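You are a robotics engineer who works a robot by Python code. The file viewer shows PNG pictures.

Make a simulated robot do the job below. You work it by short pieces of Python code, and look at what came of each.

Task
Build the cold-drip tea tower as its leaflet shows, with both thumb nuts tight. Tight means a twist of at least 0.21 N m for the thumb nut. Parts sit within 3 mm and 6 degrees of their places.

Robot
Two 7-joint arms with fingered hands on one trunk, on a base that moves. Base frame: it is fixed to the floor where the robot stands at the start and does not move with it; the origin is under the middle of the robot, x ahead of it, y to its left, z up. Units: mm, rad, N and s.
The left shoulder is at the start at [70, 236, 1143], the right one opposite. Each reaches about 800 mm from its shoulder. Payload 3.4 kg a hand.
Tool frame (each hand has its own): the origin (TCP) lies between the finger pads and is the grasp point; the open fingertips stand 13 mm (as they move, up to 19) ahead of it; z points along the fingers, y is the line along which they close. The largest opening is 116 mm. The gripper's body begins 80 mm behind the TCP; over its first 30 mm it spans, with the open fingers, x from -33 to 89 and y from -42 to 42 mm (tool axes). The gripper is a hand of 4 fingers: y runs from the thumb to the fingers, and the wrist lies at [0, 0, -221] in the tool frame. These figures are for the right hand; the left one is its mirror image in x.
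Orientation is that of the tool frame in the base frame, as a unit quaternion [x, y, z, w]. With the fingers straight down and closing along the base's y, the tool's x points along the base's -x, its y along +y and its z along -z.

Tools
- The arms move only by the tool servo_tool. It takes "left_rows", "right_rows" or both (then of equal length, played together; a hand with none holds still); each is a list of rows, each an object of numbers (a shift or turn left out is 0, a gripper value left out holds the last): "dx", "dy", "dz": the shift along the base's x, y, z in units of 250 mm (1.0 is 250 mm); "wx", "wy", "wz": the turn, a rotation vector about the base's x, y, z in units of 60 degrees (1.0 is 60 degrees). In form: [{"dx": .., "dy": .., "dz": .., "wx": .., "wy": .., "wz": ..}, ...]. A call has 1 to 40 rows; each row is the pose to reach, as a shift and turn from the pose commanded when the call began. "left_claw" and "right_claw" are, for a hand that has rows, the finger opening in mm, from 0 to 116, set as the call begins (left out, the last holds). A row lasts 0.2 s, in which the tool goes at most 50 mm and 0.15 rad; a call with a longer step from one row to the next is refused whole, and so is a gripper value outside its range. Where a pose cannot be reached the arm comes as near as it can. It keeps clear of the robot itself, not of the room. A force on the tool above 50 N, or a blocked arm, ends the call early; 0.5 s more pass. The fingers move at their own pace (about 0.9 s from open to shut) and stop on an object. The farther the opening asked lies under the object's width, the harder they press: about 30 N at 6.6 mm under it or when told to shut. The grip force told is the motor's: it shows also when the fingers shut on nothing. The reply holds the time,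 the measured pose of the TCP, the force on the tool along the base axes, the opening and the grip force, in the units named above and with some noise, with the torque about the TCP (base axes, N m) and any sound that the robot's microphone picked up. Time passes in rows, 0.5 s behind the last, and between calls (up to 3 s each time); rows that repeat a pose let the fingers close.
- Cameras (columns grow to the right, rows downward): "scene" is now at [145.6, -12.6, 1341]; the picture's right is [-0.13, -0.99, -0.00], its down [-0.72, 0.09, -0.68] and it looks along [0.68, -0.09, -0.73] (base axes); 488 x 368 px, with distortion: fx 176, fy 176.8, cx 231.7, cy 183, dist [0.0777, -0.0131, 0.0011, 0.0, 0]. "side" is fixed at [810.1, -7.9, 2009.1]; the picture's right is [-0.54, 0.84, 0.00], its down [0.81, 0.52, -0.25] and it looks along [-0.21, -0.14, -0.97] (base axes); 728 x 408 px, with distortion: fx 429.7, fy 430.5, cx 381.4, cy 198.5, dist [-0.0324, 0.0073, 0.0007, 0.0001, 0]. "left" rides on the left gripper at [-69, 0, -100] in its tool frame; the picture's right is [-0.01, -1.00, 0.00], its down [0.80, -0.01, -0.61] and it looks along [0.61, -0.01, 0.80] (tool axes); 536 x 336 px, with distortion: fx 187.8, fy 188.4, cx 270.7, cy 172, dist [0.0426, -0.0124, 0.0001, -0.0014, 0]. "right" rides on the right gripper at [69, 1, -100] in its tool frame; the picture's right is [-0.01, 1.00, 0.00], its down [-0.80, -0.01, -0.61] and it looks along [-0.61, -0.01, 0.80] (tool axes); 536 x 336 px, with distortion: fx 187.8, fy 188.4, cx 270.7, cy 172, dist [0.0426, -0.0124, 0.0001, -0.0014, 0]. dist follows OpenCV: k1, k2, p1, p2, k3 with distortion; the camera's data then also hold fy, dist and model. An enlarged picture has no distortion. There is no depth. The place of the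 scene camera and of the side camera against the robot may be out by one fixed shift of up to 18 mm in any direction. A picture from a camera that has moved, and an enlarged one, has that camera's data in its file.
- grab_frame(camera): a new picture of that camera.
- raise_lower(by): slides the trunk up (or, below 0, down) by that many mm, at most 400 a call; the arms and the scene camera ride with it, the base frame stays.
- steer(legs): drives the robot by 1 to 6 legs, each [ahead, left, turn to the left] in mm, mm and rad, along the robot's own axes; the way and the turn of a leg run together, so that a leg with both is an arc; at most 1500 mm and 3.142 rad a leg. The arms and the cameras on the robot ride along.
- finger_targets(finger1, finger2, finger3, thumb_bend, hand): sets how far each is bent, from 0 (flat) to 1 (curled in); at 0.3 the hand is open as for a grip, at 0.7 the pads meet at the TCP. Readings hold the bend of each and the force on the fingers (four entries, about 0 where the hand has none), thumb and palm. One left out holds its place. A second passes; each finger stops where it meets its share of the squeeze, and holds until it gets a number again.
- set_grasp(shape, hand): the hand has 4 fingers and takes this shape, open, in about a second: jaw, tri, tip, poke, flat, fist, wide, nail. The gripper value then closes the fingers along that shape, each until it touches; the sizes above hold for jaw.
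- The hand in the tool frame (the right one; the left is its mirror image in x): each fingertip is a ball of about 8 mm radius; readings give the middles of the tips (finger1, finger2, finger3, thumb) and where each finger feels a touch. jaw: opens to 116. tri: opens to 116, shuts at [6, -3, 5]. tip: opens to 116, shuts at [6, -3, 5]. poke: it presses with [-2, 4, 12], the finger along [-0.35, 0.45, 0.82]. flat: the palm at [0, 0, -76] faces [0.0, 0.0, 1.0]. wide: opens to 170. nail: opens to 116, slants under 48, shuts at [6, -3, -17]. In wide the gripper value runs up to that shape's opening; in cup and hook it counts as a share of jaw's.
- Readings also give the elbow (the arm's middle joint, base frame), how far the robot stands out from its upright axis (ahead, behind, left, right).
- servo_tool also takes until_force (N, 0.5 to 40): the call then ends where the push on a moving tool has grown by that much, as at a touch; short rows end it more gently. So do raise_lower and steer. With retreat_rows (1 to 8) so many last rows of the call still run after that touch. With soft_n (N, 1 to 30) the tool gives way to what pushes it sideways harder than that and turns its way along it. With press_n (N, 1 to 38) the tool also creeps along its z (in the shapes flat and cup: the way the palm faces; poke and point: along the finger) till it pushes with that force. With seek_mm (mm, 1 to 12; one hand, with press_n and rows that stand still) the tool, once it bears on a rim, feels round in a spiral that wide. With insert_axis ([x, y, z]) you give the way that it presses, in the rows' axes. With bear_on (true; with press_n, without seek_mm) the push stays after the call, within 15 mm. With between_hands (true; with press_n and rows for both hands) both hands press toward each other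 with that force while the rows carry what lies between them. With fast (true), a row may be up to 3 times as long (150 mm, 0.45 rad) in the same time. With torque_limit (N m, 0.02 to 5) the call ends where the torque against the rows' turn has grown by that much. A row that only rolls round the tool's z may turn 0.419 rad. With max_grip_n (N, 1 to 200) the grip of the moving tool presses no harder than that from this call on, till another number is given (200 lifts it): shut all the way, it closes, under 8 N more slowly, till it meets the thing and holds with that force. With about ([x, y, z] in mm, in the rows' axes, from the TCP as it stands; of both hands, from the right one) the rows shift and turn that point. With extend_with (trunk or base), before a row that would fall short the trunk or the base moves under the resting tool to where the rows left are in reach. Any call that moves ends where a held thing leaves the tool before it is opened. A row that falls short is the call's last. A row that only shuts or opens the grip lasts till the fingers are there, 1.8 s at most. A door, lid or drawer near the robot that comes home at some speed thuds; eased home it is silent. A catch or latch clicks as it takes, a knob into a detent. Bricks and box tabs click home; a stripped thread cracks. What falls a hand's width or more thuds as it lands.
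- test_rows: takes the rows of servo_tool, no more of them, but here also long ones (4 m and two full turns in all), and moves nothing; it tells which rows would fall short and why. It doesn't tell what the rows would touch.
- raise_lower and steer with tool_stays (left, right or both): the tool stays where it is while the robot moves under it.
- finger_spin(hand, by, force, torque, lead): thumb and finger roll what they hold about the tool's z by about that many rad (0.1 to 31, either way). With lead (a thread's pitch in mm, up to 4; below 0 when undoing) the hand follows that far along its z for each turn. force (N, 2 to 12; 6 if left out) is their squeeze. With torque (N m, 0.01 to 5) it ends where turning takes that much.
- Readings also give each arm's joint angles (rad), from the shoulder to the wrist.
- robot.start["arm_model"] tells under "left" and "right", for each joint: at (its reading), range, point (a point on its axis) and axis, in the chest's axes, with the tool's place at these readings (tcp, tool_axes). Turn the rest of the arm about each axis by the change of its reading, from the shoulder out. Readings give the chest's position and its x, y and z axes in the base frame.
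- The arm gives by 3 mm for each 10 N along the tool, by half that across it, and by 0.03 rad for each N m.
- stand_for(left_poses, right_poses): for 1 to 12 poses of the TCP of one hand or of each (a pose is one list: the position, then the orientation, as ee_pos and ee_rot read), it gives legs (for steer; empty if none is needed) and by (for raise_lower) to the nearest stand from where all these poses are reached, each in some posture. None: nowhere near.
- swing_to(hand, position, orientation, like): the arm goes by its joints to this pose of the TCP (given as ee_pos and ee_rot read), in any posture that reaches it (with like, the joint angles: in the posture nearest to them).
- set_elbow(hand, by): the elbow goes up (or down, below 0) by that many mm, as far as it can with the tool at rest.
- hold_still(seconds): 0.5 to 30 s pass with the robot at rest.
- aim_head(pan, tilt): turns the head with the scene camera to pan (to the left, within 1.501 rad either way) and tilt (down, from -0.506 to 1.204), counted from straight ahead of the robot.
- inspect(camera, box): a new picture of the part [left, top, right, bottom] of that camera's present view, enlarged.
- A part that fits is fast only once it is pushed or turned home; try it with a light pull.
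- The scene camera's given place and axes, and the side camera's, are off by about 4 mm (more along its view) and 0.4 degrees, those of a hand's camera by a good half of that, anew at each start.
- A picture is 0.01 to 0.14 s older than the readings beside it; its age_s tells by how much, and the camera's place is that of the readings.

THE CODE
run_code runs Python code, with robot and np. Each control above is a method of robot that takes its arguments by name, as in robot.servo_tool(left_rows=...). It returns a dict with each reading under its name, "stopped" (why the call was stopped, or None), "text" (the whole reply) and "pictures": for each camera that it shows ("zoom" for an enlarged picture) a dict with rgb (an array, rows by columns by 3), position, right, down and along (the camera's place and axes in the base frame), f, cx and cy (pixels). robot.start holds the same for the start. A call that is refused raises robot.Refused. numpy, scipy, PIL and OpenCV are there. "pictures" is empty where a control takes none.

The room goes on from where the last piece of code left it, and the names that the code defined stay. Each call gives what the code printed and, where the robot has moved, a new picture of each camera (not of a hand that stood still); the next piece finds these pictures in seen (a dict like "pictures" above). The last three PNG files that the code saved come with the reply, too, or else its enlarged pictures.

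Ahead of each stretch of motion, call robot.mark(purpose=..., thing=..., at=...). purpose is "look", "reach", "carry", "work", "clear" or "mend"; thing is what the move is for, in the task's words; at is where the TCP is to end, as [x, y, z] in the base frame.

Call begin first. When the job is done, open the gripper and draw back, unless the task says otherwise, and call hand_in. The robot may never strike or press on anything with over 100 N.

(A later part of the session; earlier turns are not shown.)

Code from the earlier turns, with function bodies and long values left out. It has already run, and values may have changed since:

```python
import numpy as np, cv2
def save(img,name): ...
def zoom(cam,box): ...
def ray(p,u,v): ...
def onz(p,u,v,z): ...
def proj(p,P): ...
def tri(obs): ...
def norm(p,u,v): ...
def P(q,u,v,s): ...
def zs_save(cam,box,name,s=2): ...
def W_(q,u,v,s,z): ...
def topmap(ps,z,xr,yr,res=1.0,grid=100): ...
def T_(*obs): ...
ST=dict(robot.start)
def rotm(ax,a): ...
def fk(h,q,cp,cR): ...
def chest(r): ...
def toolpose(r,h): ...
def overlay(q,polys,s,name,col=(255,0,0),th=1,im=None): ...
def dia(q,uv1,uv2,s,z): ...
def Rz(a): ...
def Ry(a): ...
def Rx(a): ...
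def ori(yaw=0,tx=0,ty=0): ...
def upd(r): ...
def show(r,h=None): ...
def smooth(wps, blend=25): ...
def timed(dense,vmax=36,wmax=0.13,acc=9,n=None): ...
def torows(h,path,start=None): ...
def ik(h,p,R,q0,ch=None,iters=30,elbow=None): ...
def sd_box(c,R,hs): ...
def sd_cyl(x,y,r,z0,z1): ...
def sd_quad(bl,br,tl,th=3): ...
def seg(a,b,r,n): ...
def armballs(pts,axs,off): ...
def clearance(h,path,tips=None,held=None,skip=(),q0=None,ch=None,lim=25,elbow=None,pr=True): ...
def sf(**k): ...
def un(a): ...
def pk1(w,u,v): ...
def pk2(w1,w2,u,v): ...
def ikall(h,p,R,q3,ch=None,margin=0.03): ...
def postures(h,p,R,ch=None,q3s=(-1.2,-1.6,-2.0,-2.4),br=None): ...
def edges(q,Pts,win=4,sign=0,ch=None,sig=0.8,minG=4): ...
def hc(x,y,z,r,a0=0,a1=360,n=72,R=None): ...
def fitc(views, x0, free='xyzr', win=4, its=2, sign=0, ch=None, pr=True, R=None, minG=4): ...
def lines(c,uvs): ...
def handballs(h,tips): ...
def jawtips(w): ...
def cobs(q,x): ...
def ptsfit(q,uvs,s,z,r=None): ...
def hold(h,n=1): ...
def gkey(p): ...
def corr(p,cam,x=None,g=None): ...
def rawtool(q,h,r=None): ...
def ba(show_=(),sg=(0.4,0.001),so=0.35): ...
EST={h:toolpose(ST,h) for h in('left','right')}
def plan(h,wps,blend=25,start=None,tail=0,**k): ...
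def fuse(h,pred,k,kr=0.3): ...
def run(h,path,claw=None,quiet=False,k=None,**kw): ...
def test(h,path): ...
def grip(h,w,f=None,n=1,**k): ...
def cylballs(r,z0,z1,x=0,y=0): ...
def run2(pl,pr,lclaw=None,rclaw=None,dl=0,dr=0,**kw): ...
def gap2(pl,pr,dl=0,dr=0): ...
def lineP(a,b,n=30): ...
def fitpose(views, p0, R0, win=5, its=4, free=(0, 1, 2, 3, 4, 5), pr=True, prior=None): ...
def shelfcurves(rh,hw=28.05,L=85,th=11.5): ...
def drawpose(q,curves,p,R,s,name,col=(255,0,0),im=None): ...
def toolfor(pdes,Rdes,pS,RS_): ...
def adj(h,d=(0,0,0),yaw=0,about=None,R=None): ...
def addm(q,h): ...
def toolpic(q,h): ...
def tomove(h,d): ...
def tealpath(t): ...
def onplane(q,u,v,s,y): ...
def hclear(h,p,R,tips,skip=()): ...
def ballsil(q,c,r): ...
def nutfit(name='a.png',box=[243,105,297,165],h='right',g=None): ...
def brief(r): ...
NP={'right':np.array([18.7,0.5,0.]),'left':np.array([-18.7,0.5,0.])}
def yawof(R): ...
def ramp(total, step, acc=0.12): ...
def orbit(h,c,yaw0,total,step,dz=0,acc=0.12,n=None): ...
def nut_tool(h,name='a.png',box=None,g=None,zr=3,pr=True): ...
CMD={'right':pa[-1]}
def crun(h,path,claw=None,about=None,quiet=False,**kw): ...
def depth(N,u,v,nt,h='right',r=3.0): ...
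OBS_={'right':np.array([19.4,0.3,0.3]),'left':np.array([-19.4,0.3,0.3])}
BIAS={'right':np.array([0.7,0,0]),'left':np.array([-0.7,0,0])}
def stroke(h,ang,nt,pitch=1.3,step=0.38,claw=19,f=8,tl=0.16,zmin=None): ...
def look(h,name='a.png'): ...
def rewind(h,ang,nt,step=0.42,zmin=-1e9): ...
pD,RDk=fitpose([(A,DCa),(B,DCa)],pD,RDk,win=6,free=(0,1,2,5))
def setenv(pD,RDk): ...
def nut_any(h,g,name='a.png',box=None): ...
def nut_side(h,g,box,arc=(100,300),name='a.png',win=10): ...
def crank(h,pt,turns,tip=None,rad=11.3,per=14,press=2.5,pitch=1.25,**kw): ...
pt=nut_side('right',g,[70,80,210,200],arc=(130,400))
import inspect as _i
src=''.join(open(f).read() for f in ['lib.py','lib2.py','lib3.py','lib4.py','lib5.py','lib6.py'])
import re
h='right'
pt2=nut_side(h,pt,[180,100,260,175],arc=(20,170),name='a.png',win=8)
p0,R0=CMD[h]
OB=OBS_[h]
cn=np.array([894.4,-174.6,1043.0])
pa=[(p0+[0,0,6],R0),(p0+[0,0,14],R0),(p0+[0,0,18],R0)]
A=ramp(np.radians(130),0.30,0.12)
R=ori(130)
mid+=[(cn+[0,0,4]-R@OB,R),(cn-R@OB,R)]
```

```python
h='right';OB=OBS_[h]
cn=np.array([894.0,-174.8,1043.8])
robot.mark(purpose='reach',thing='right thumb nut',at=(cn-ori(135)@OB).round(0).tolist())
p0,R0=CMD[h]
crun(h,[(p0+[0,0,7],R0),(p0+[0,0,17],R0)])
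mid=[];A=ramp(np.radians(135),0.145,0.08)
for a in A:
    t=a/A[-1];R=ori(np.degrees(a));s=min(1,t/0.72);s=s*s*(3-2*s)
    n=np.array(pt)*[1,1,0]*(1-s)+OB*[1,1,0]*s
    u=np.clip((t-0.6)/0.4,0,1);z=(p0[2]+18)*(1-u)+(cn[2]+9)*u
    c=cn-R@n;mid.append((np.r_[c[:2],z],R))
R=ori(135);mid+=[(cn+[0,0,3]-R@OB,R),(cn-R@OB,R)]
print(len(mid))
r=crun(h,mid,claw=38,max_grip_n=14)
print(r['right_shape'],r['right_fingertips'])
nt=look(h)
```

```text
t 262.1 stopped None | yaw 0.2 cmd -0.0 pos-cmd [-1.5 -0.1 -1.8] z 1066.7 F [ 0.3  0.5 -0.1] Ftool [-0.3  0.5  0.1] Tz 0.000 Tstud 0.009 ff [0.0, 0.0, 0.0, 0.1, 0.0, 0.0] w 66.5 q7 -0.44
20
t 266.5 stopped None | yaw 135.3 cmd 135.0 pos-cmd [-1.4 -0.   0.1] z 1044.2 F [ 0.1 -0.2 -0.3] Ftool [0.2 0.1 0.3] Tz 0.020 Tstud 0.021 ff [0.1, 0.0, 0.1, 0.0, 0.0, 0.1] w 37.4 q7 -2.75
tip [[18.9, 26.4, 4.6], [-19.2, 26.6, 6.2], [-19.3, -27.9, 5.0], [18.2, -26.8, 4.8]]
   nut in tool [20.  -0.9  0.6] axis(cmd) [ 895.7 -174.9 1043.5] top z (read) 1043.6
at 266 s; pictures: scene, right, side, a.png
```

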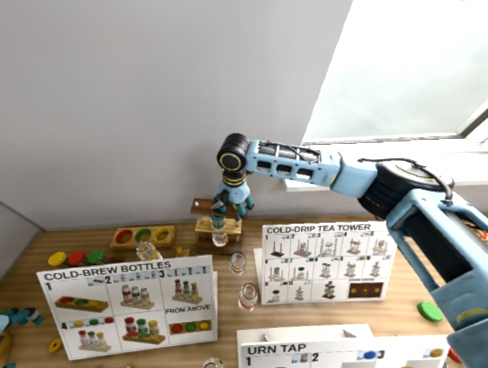

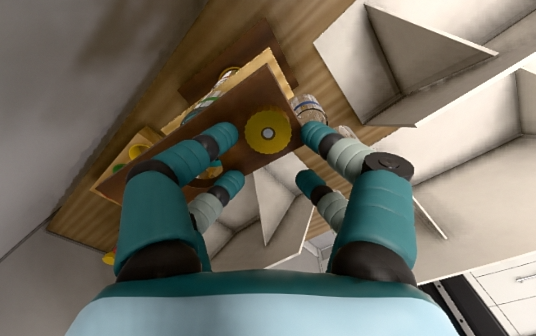

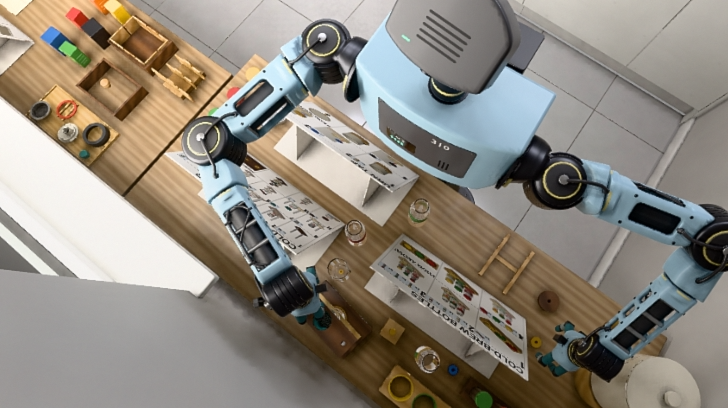

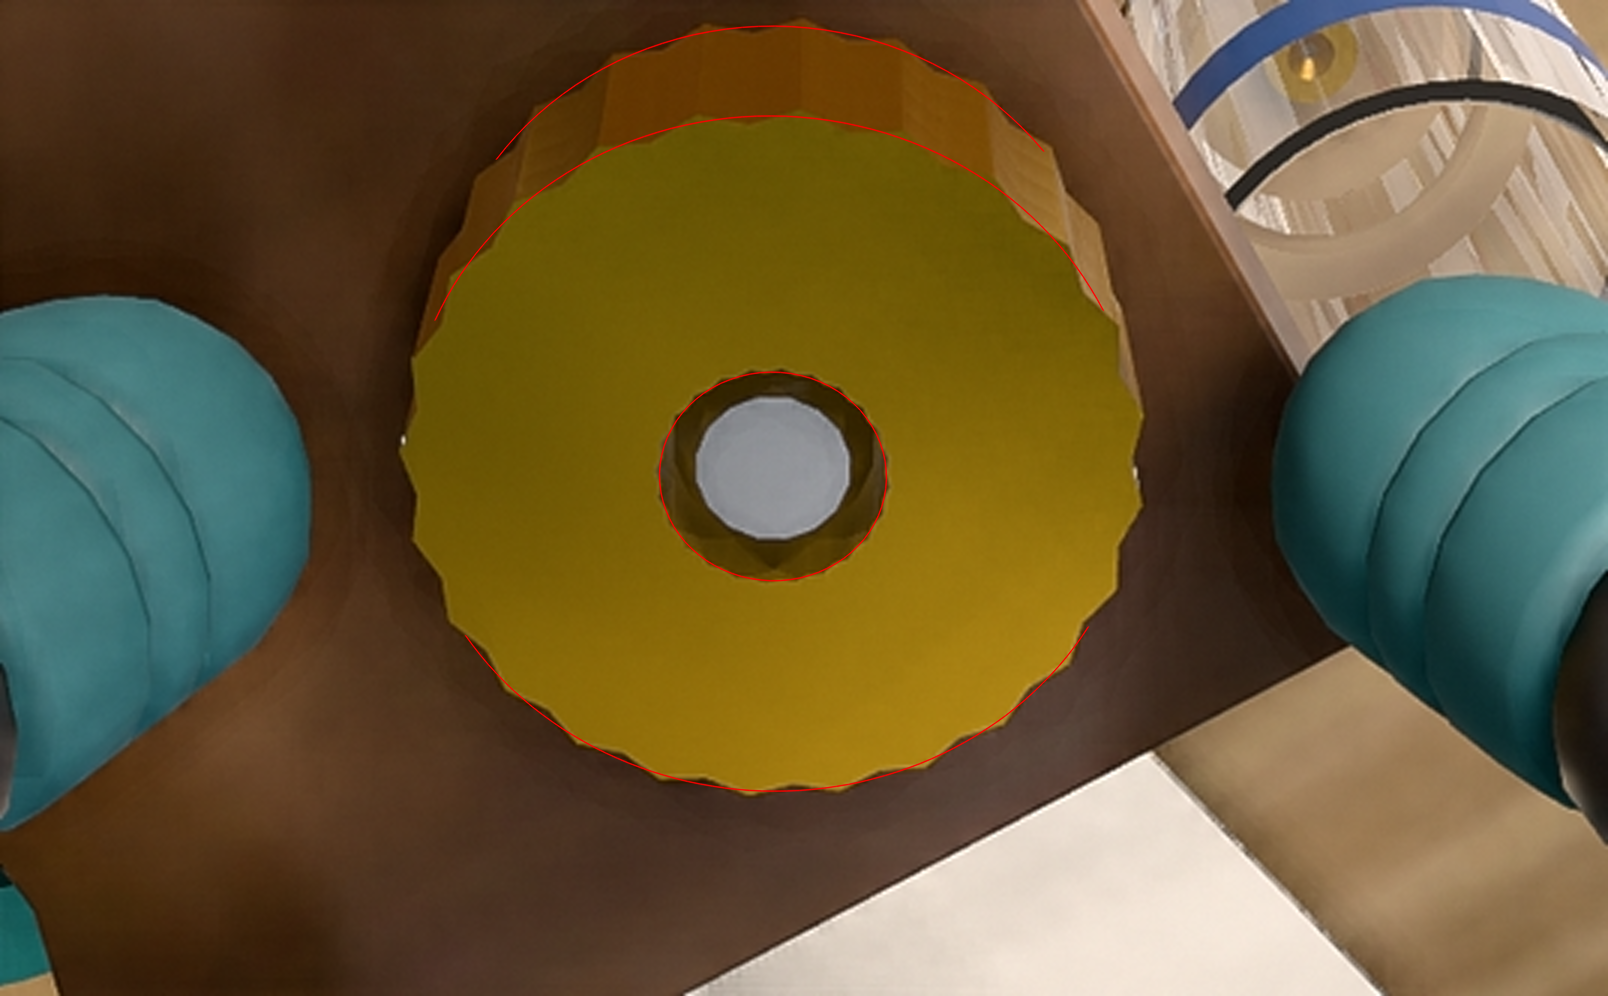

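```python
robot.mark(purpose='work',thing='right thumb nut',at=CMD[h][0].round(0).tolist())
def pinch(h,nt,f=14,claw=17,zmin=None,n=3,tz=0.6):
    OB=OBS_[h];p,R=CMD[h];c=p+R@(nt+BIAS[h])
    pp=c-R@np.r_[OB[:2],tz]
    if zmin is not None: pp[2]=max(pp[2],zmin)
    return crun(h,[(pp,R)]*n,claw=claw,max_grip_n=f)
r=pinch(h,nt,n=5)
print(r['right_fingertips'],r.get('right_touch'),r['right_gripper_force'])
nt2=look(h)
```

```text
t 267.7 stopped None | yaw 135.2 cmd 135.0 pos-cmd [-1.9  0.1 -1.3] z 1042.8 F [0.  0.3 0.1] Ftool [-0.2 -0.2 -0.1] Tz -0.050 Tstud -0.054 ff [13.8, 0.0, 0.0, 0.0, 13.6, 0.0] w 20.7 q7 -2.76
[[18.7, 19.5, 4.4], [-19.0, 6.3, 0.1], [-19.1, -5.5, 0.3], [18.1, -19.8, 4.1]] [[18.9, 14.2, 5.0], None, None, [17.8, -13.8, 4.9]] 13.6
   nut in tool [18.6 -0.1 -0.1] axis(cmd) [ 895.9 -174.5 1044.2] top z (read) 1042.9
at 268 s; pictures: scene, right, side, a.png
```

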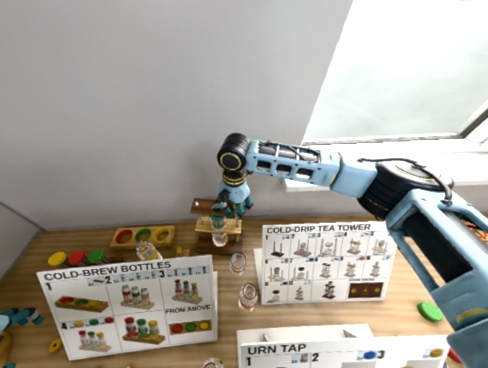

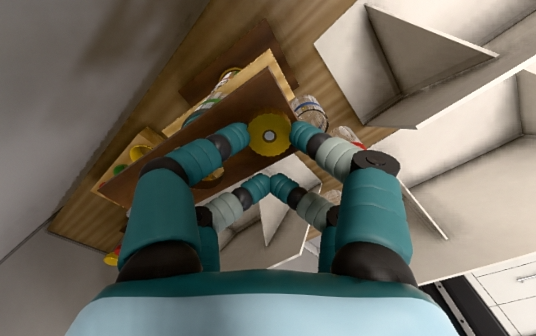

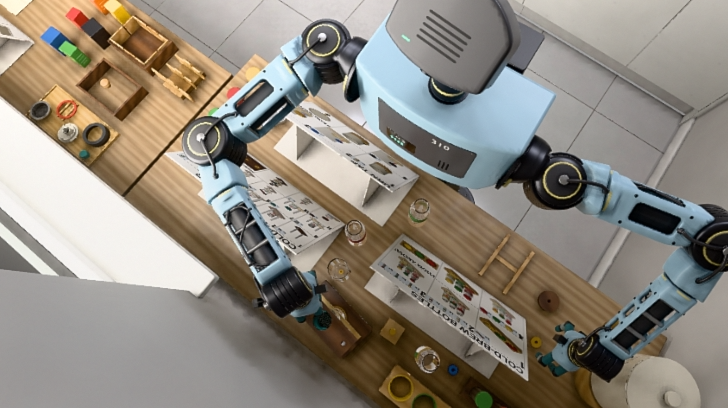

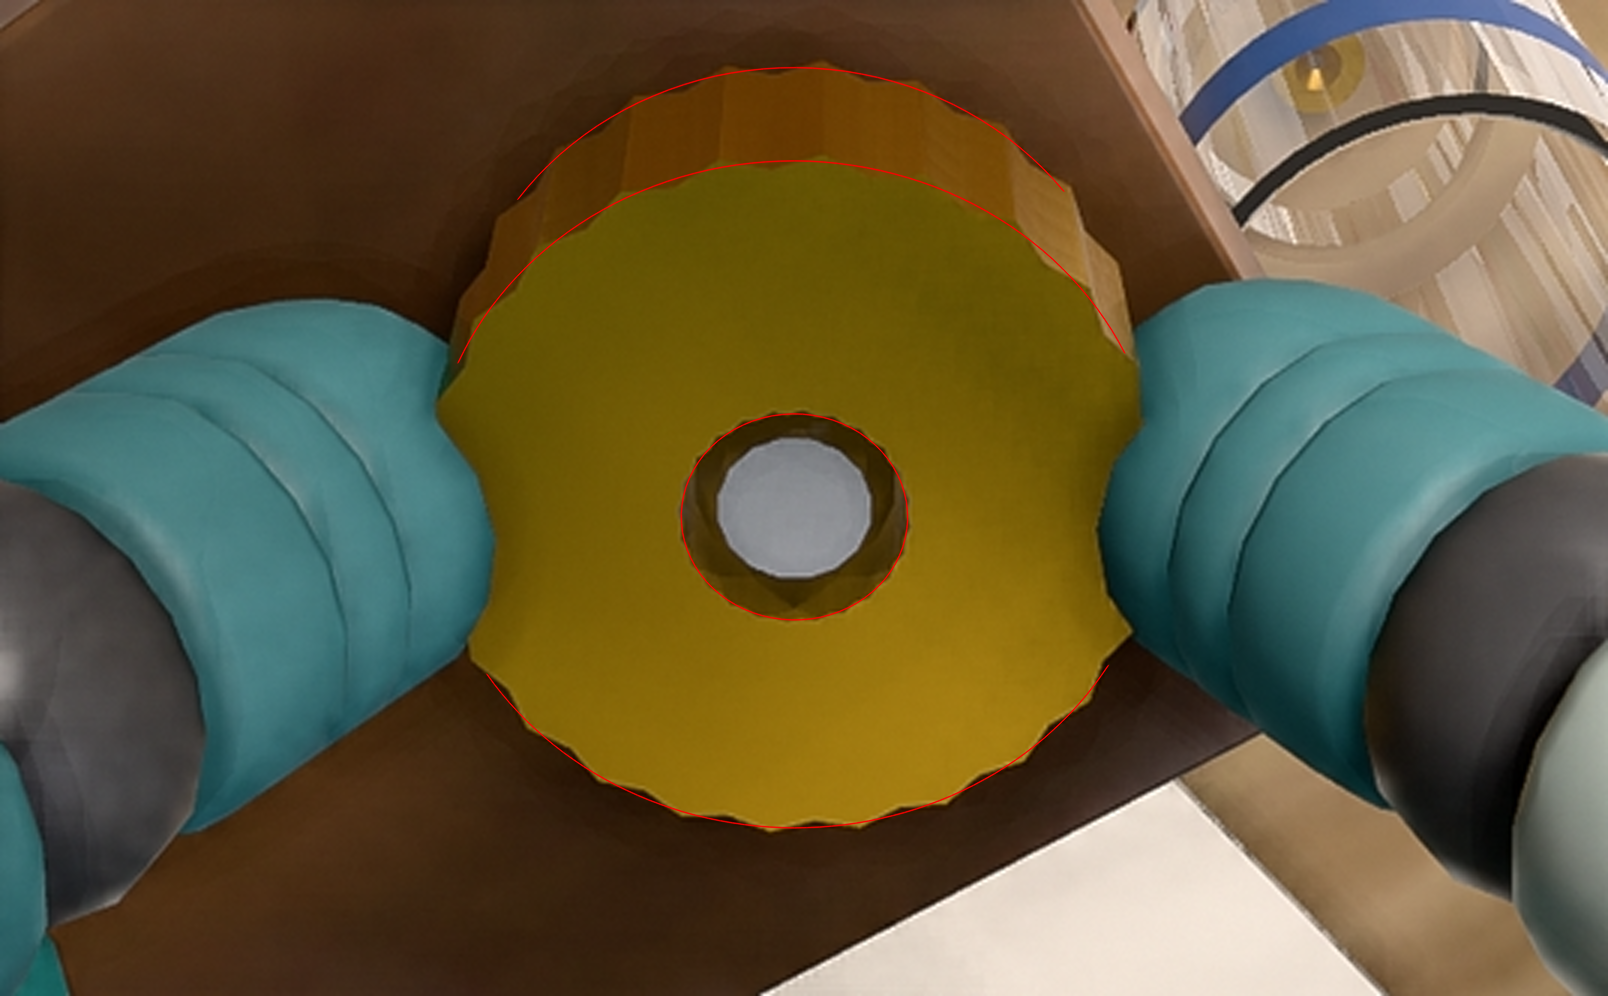

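```python
def turn(h,ang,pitch=1.25,step=0.146,tl=0.17,uf=4,zmin=None,d=(0,0,0),acc=0.1,tail=0,**kw):
    OB=OBS_[h];p,R=CMD[h];c=p+R@OB+np.array(d,float)
    dz=-pitch*ang/6.283
    if zmin is not None: dz=min(0,max(dz,zmin-p[2]))
    pa=orbit(h,c,yawof(R),ang,step,dz=dz,n=OB,acc=acc);pa+=[pa[-1]]*tail
    k=dict(kw)
    if tl: k['torque_limit']=tl
    if uf: k['until_force']=uf
    return crun(h,pa,about=OB,**k)
r=turn(h,2.2)
print(r['right_fingertips'],r.get('right_touch'))
nt2=look(h)
```

```text
t 269.9 stopped stopped in row 6 (right hand): the force on the tool changed by as much as was asked; the commanded pose now lies on the row's line, as far along as the tool got | yaw 98.9 cmd 98.8 pos-cmd [-2.4  3.1 -0.9] z 1043.1 F [-0.8  2.4 -0.2] Ftool [-2.5  0.4  0.2] Tz 0.100 Tstud 0.109 ff [12.8, 0.1, 0.0, 0.1, 13.3, 0.0] w 20.9 q7 -2.15
[[18.7, 19.5, 4.4], [-19.0, 6.3, 0.1], [-19.1, -5.5, 0.3], [17.8, -19.0, 3.9]] [[19.9, 14.1, 5.3], None, None, [18.5, -13.2, 4.1]]
   nut in tool [21.7  0.3  0.5] axis(cmd) [ 896.2 -177.8 1043.5] top z (read) 1042.6
at 270 s; pictures: scene, right, side, a.png
```

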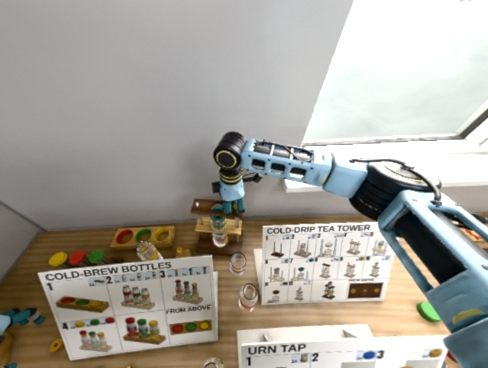

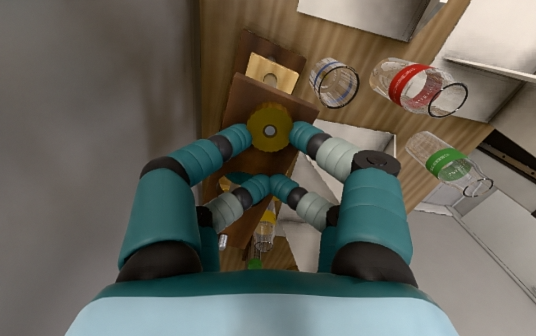

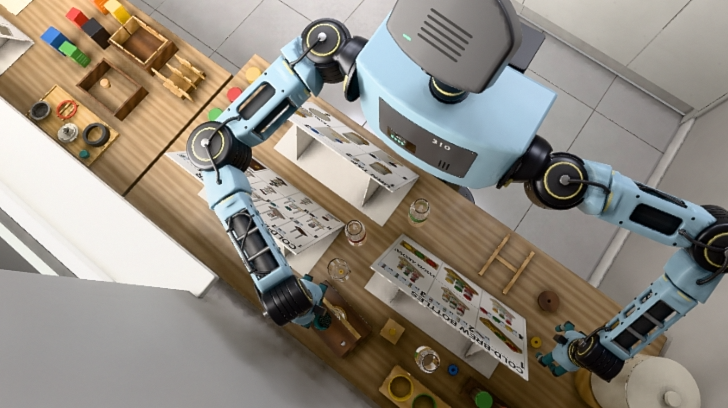

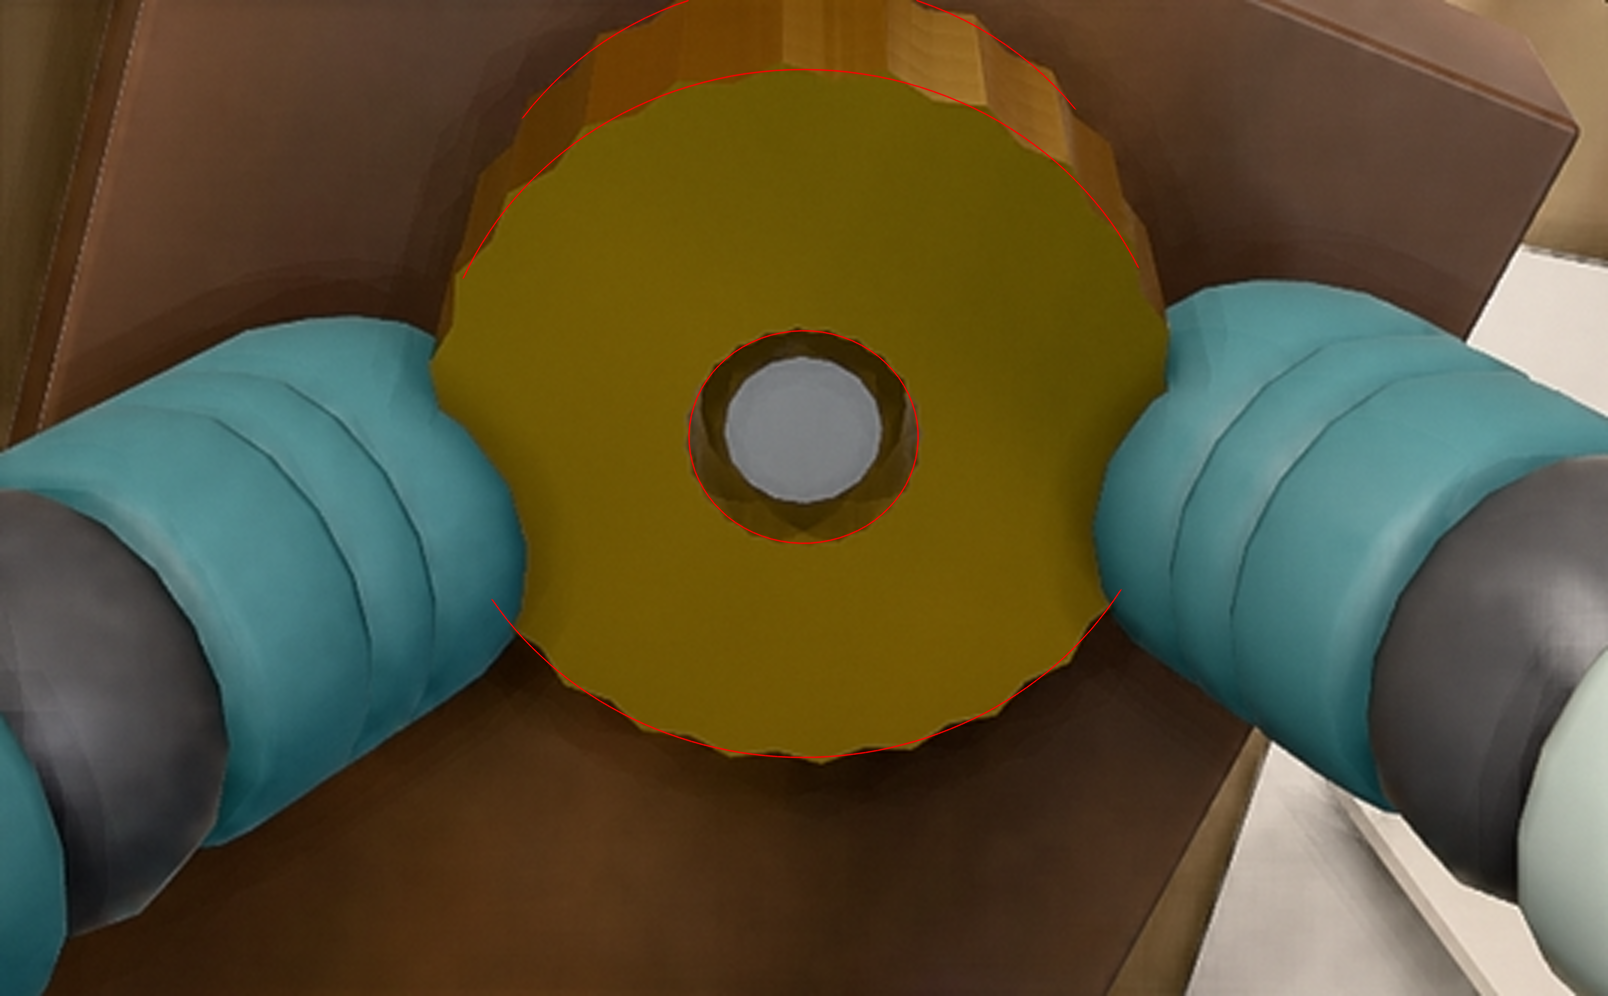

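```python
NA=zs_save('right',[241,100,299,164],'n_after.png',3)
g1=zs_save('scene',[262,278,322,306],'a.png',2)
g2=zs_save('scene',[315,276,388,304],'b.png',2)
g3=zs_save('scene',[186,190,250,225],'c.png',2)
```

```text
at 270 s; pictures: a.png, b.png, c.png
```

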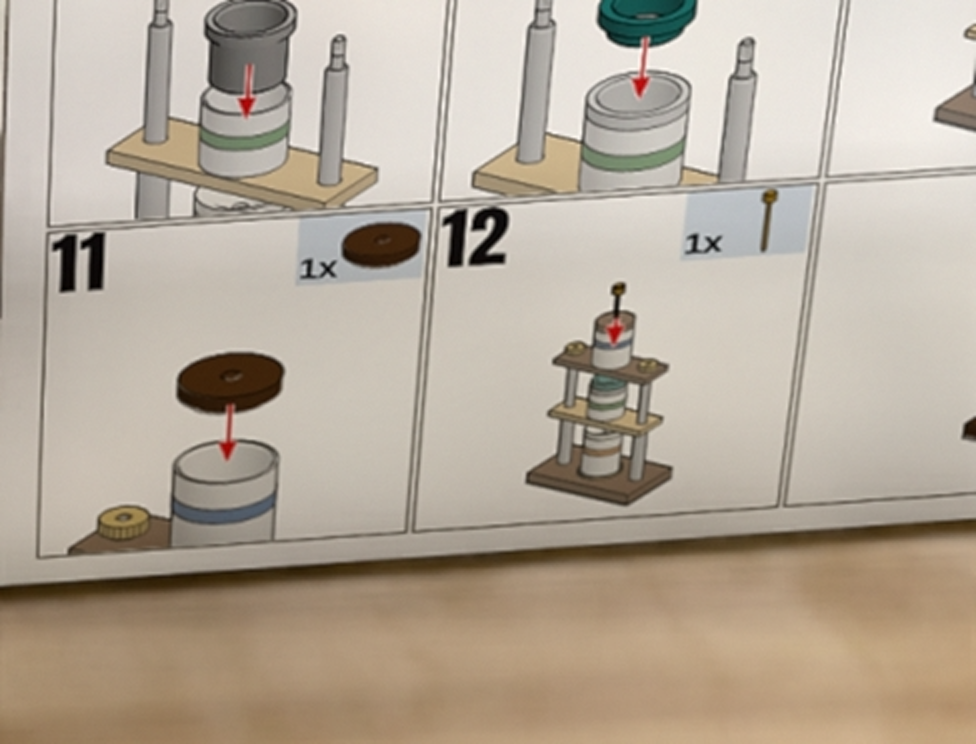

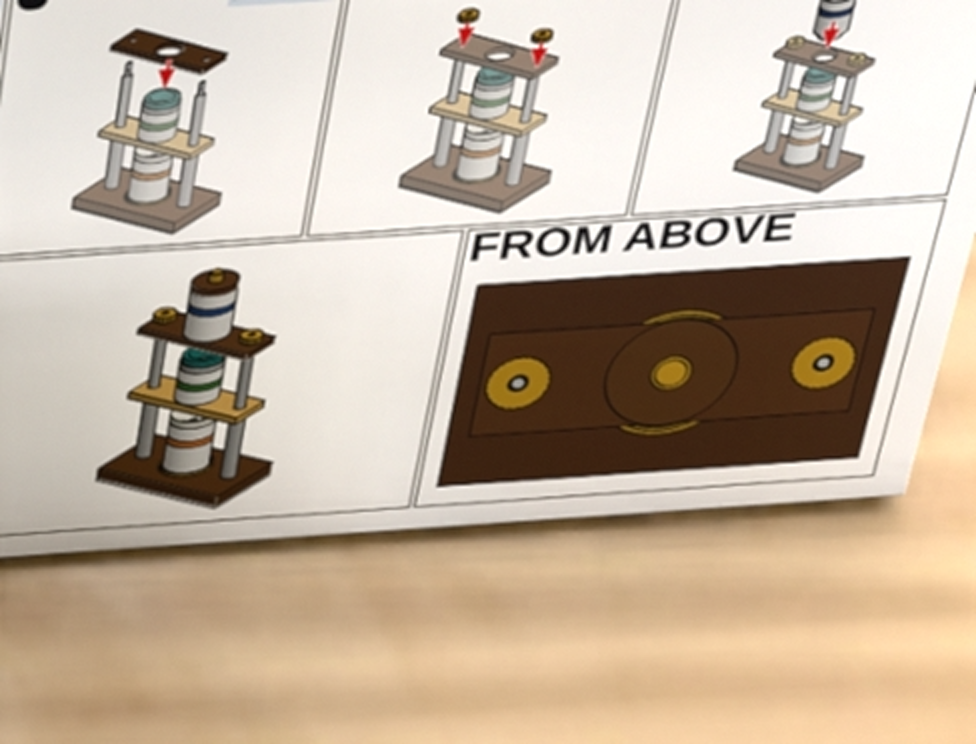

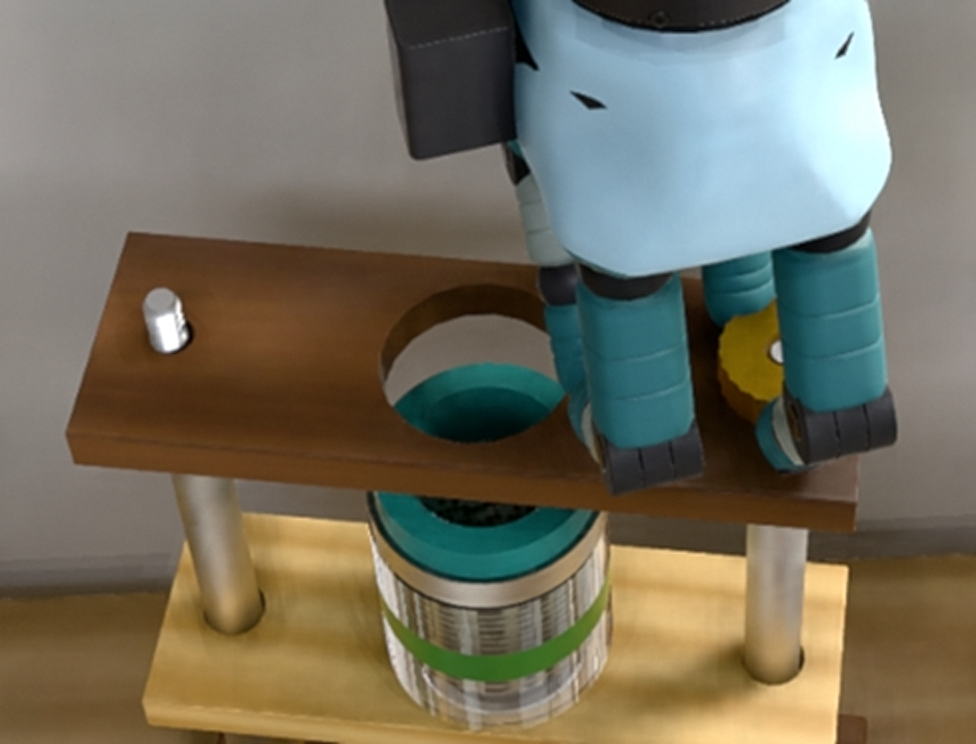

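```python
g1=zs_save('scene',[266,294,280,303],'a.png',1)
g2=zs_save('scene',[322,286,340,296],'b.png',1)
g3=zs_save('scene',[270,276,312,288],'c.png',1)
print(g1['rgb'].shape,g2['rgb'].shape)
```

```text
(372, 488, 3) (372, 488, 3)
at 270 s; pictures: a.png, b.png, c.png
```

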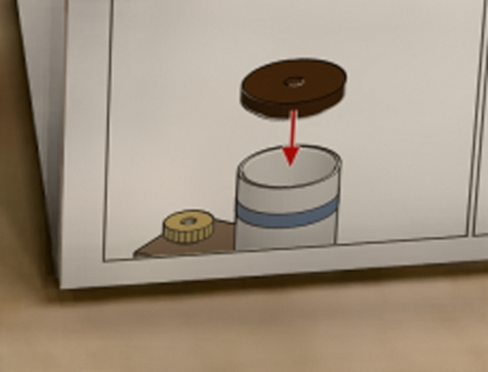

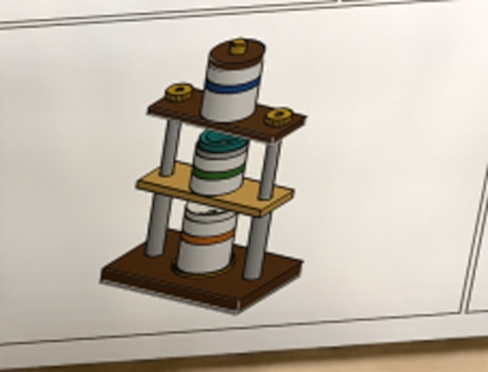

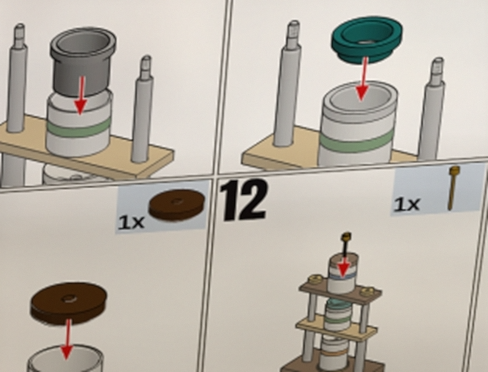

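```python
im=g1['rgb'];save(cv2.resize(im[190:270,125:255],None,fx=10,fy=10,interpolation=cv2.INTER_CUBIC),'a.png')
im=g2['rgb'];save(cv2.resize(im[60:160,135:320],None,fx=7,fy=7,interpolation=cv2.INTER_CUBIC),'b.png')
H=zs_save('right',[205,60,335,190],'c.png',3)
print(pD,RDk)
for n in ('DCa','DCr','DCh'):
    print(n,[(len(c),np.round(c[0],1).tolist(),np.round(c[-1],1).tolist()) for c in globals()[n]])
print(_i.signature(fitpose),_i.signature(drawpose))
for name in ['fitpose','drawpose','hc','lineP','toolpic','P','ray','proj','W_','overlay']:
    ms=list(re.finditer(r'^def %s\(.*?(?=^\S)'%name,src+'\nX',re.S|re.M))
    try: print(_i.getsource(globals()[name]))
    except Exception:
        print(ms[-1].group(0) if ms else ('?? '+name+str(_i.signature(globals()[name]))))
```

```text
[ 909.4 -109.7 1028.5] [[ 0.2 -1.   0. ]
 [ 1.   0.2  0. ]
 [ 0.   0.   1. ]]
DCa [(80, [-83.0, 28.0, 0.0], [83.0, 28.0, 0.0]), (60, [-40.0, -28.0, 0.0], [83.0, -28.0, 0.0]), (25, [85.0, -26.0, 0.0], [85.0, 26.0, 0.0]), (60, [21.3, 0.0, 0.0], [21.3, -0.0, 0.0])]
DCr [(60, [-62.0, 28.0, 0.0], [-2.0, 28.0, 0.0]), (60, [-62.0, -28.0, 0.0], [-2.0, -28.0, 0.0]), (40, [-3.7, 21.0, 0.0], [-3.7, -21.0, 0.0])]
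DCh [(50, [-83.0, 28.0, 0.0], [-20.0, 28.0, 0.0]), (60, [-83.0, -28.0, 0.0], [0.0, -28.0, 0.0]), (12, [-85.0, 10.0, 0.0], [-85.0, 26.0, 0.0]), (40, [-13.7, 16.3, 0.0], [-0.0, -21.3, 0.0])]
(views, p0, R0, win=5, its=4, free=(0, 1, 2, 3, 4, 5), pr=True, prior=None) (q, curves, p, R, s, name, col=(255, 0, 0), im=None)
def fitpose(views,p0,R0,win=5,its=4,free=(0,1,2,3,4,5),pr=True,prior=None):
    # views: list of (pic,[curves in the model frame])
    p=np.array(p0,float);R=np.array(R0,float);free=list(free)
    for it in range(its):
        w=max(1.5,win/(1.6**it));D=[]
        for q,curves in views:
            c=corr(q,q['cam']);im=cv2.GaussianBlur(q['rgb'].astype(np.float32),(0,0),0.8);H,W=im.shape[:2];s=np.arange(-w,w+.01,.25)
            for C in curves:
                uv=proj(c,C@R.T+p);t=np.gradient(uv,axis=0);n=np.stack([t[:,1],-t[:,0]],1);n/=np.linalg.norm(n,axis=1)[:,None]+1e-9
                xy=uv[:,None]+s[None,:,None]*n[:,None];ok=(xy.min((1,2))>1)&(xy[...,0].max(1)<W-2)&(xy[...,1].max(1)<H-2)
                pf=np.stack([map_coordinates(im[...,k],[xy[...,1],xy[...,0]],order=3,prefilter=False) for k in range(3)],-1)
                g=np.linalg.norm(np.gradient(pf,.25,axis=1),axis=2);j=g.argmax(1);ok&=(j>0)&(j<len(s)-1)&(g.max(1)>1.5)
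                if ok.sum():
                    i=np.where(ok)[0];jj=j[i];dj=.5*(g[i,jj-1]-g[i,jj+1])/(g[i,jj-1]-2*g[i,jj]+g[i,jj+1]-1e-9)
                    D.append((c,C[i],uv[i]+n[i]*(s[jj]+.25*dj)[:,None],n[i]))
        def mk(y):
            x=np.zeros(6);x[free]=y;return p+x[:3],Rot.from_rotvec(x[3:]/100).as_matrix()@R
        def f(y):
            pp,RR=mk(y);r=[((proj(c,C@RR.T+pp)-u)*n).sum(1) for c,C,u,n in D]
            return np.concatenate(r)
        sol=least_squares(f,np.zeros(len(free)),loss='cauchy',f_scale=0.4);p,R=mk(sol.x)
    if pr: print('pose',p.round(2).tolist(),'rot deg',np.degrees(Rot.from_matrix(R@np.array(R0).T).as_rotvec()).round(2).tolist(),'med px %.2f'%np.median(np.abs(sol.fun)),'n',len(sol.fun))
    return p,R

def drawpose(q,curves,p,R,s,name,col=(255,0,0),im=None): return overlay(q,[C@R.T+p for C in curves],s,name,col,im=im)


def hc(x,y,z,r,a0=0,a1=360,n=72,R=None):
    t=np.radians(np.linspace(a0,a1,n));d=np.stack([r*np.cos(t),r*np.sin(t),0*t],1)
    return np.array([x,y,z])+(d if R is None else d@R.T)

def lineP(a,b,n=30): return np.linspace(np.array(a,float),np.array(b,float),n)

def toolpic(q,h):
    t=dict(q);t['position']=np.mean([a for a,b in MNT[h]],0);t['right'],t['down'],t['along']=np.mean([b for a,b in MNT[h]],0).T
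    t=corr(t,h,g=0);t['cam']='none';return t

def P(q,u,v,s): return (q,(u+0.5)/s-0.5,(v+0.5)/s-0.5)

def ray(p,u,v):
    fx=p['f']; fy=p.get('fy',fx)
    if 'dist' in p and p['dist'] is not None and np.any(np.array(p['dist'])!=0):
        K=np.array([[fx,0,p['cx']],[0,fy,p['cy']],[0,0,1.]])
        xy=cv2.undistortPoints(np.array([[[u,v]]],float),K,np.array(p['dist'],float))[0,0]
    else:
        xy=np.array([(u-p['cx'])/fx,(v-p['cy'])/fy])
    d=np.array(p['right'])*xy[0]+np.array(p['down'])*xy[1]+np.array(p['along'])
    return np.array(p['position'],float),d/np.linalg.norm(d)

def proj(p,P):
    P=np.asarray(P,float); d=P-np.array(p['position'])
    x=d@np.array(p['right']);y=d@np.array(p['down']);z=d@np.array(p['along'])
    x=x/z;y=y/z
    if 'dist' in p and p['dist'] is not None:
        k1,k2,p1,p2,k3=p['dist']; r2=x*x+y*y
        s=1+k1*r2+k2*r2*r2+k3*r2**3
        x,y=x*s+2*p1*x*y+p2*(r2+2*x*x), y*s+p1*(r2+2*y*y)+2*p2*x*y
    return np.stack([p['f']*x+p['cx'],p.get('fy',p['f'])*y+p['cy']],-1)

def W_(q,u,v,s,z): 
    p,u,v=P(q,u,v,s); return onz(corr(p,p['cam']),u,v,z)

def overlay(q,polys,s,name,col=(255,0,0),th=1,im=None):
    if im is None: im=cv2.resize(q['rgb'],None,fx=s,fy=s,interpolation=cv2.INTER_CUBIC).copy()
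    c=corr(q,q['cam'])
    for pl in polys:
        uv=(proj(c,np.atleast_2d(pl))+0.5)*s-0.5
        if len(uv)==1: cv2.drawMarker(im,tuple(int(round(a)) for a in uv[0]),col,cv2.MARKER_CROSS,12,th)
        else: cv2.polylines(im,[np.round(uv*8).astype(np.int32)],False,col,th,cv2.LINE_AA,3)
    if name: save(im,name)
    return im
at 270 s; pictures: a.png, b.png, c.png
```

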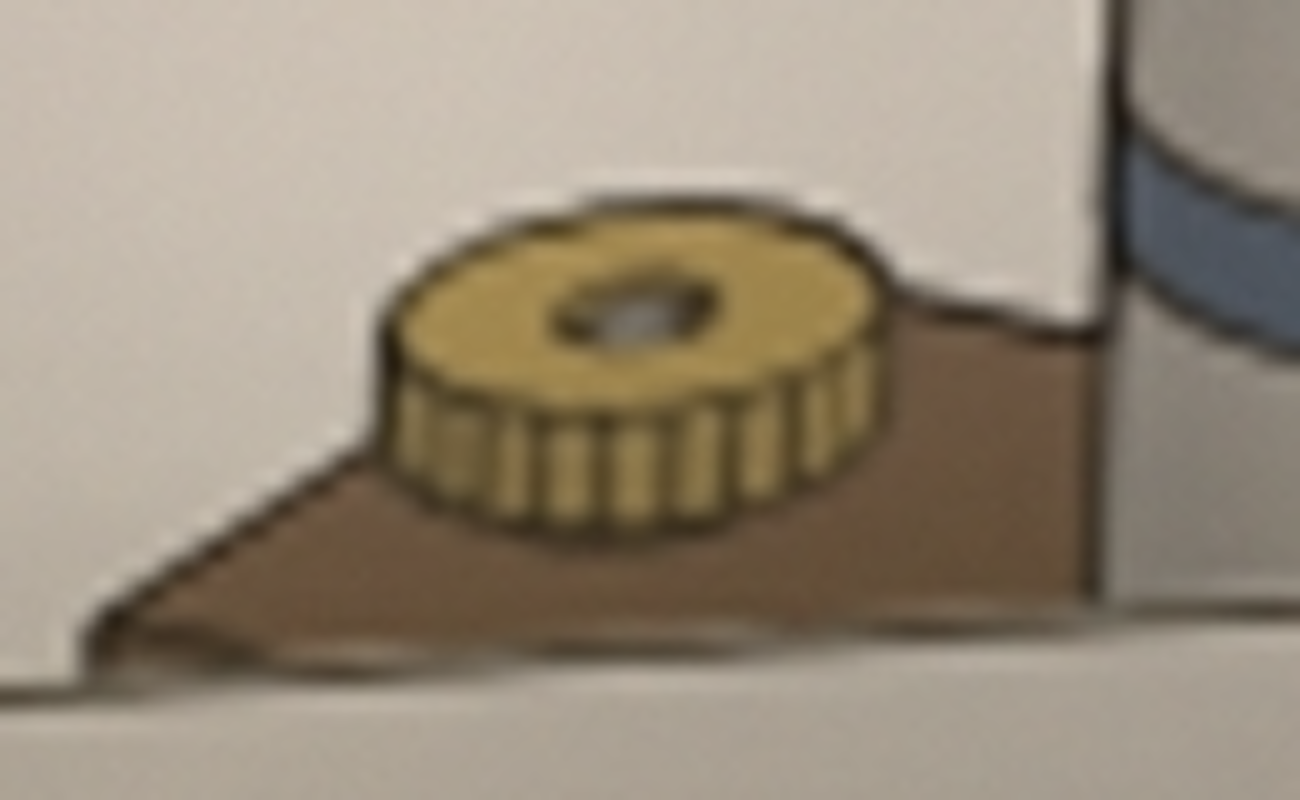

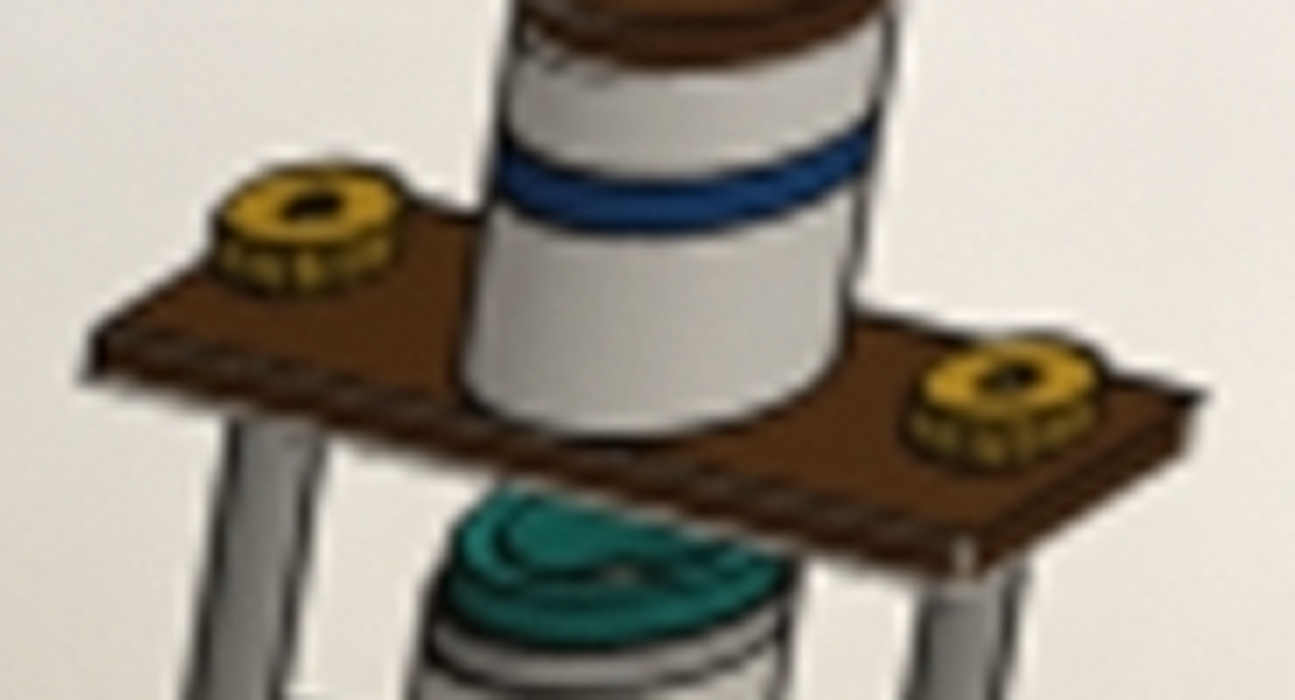

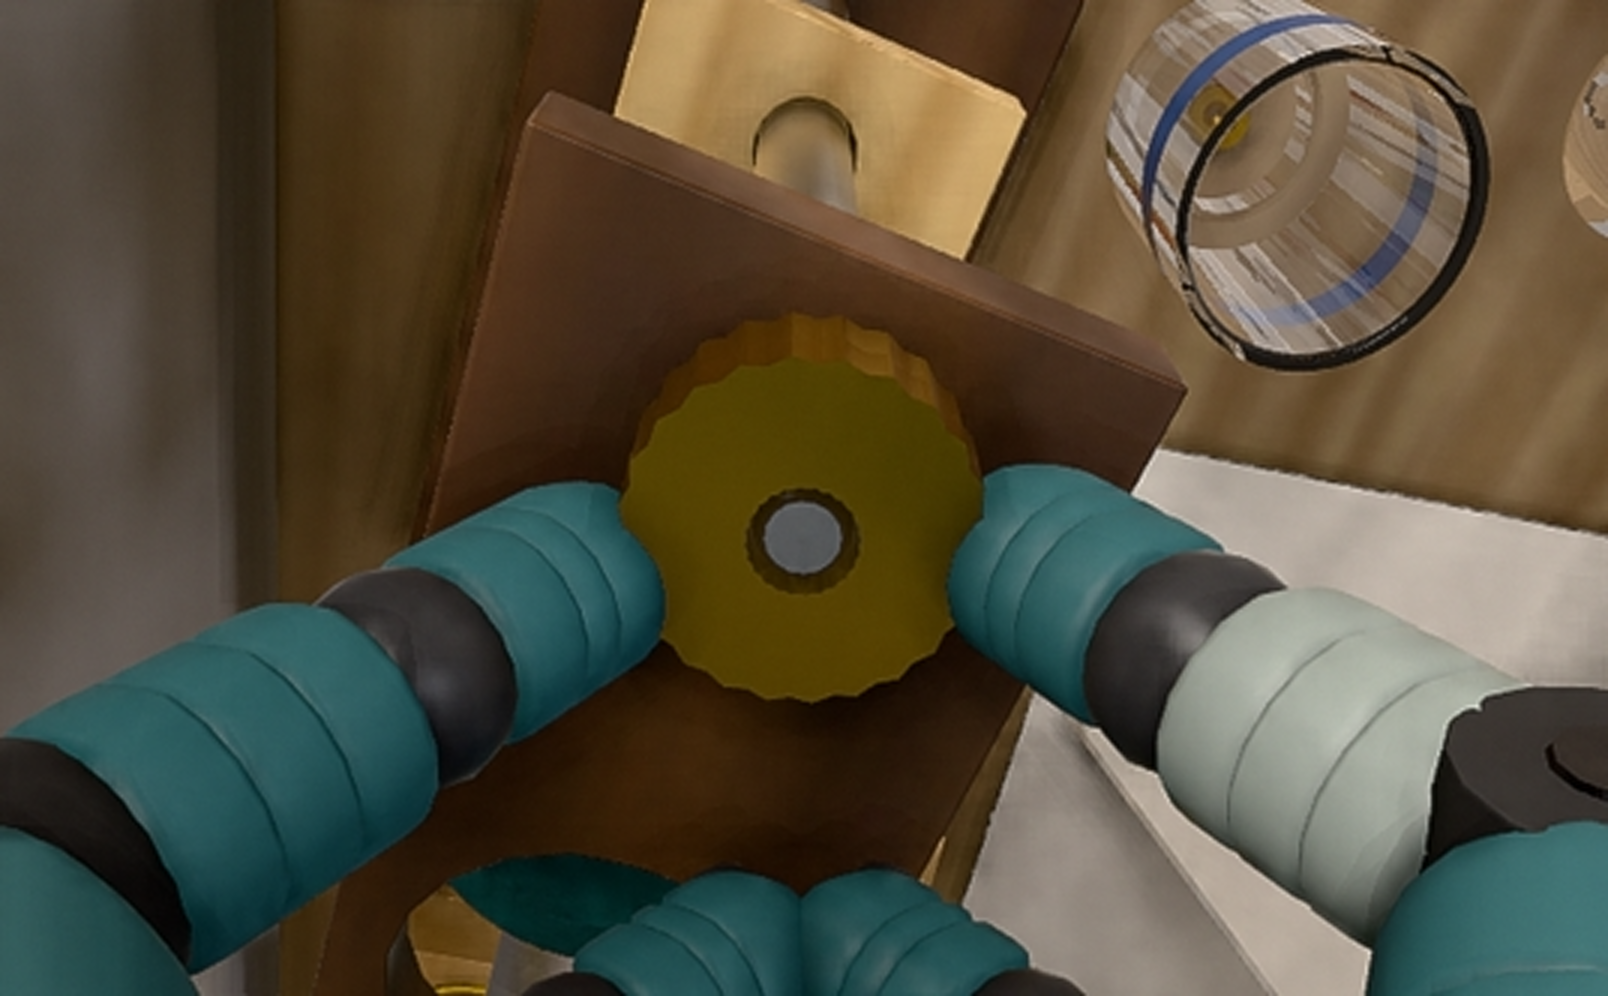

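```python
def sample(h,n=12):
    T=[];F=[];Pp=[]
    for i in range(n):
        r=robot.grab_frame(camera=h)
        if h+'_torque' not in r: print('no readings',list(r));return None
        T.append(r[h+'_torque']);F.append(r[h+'_wrist_force']);Pp.append(r[h+'_ee_pos'])
    return np.array(T),np.array(F),np.array(Pp)
s=sample(h,6)
if s: print(s[0].tolist(),s[1].tolist(),s[2].tolist())
robot.mark(purpose='reach',thing='right thumb nut',at=CMD[h][0].round(0).tolist())
r=crun(h,[CMD[h]],claw=35)
nt=look(h)
```

```text
no readings ['stopped', 'text', 'taken', 'pictures']
t 271.3 stopped None | yaw 98.9 cmd 98.8 pos-cmd [-2.5  1.2 -1.4] z 1042.6 F [-0.1  1.1 -0.2] Ftool [-1.1 -0.1  0.2] Tz 0.030 Tstud 0.029 ff [0.0, 0.0, 0.0, 0.1, 0.1, 0.1] w 35.3 q7 -2.16
   nut in tool [19.9  0.2  0.6] axis(cmd) [ 896.1 -176.1 1043.4] top z (read) 1042.1
at 271 s; pictures: scene, right, side, a.png
```

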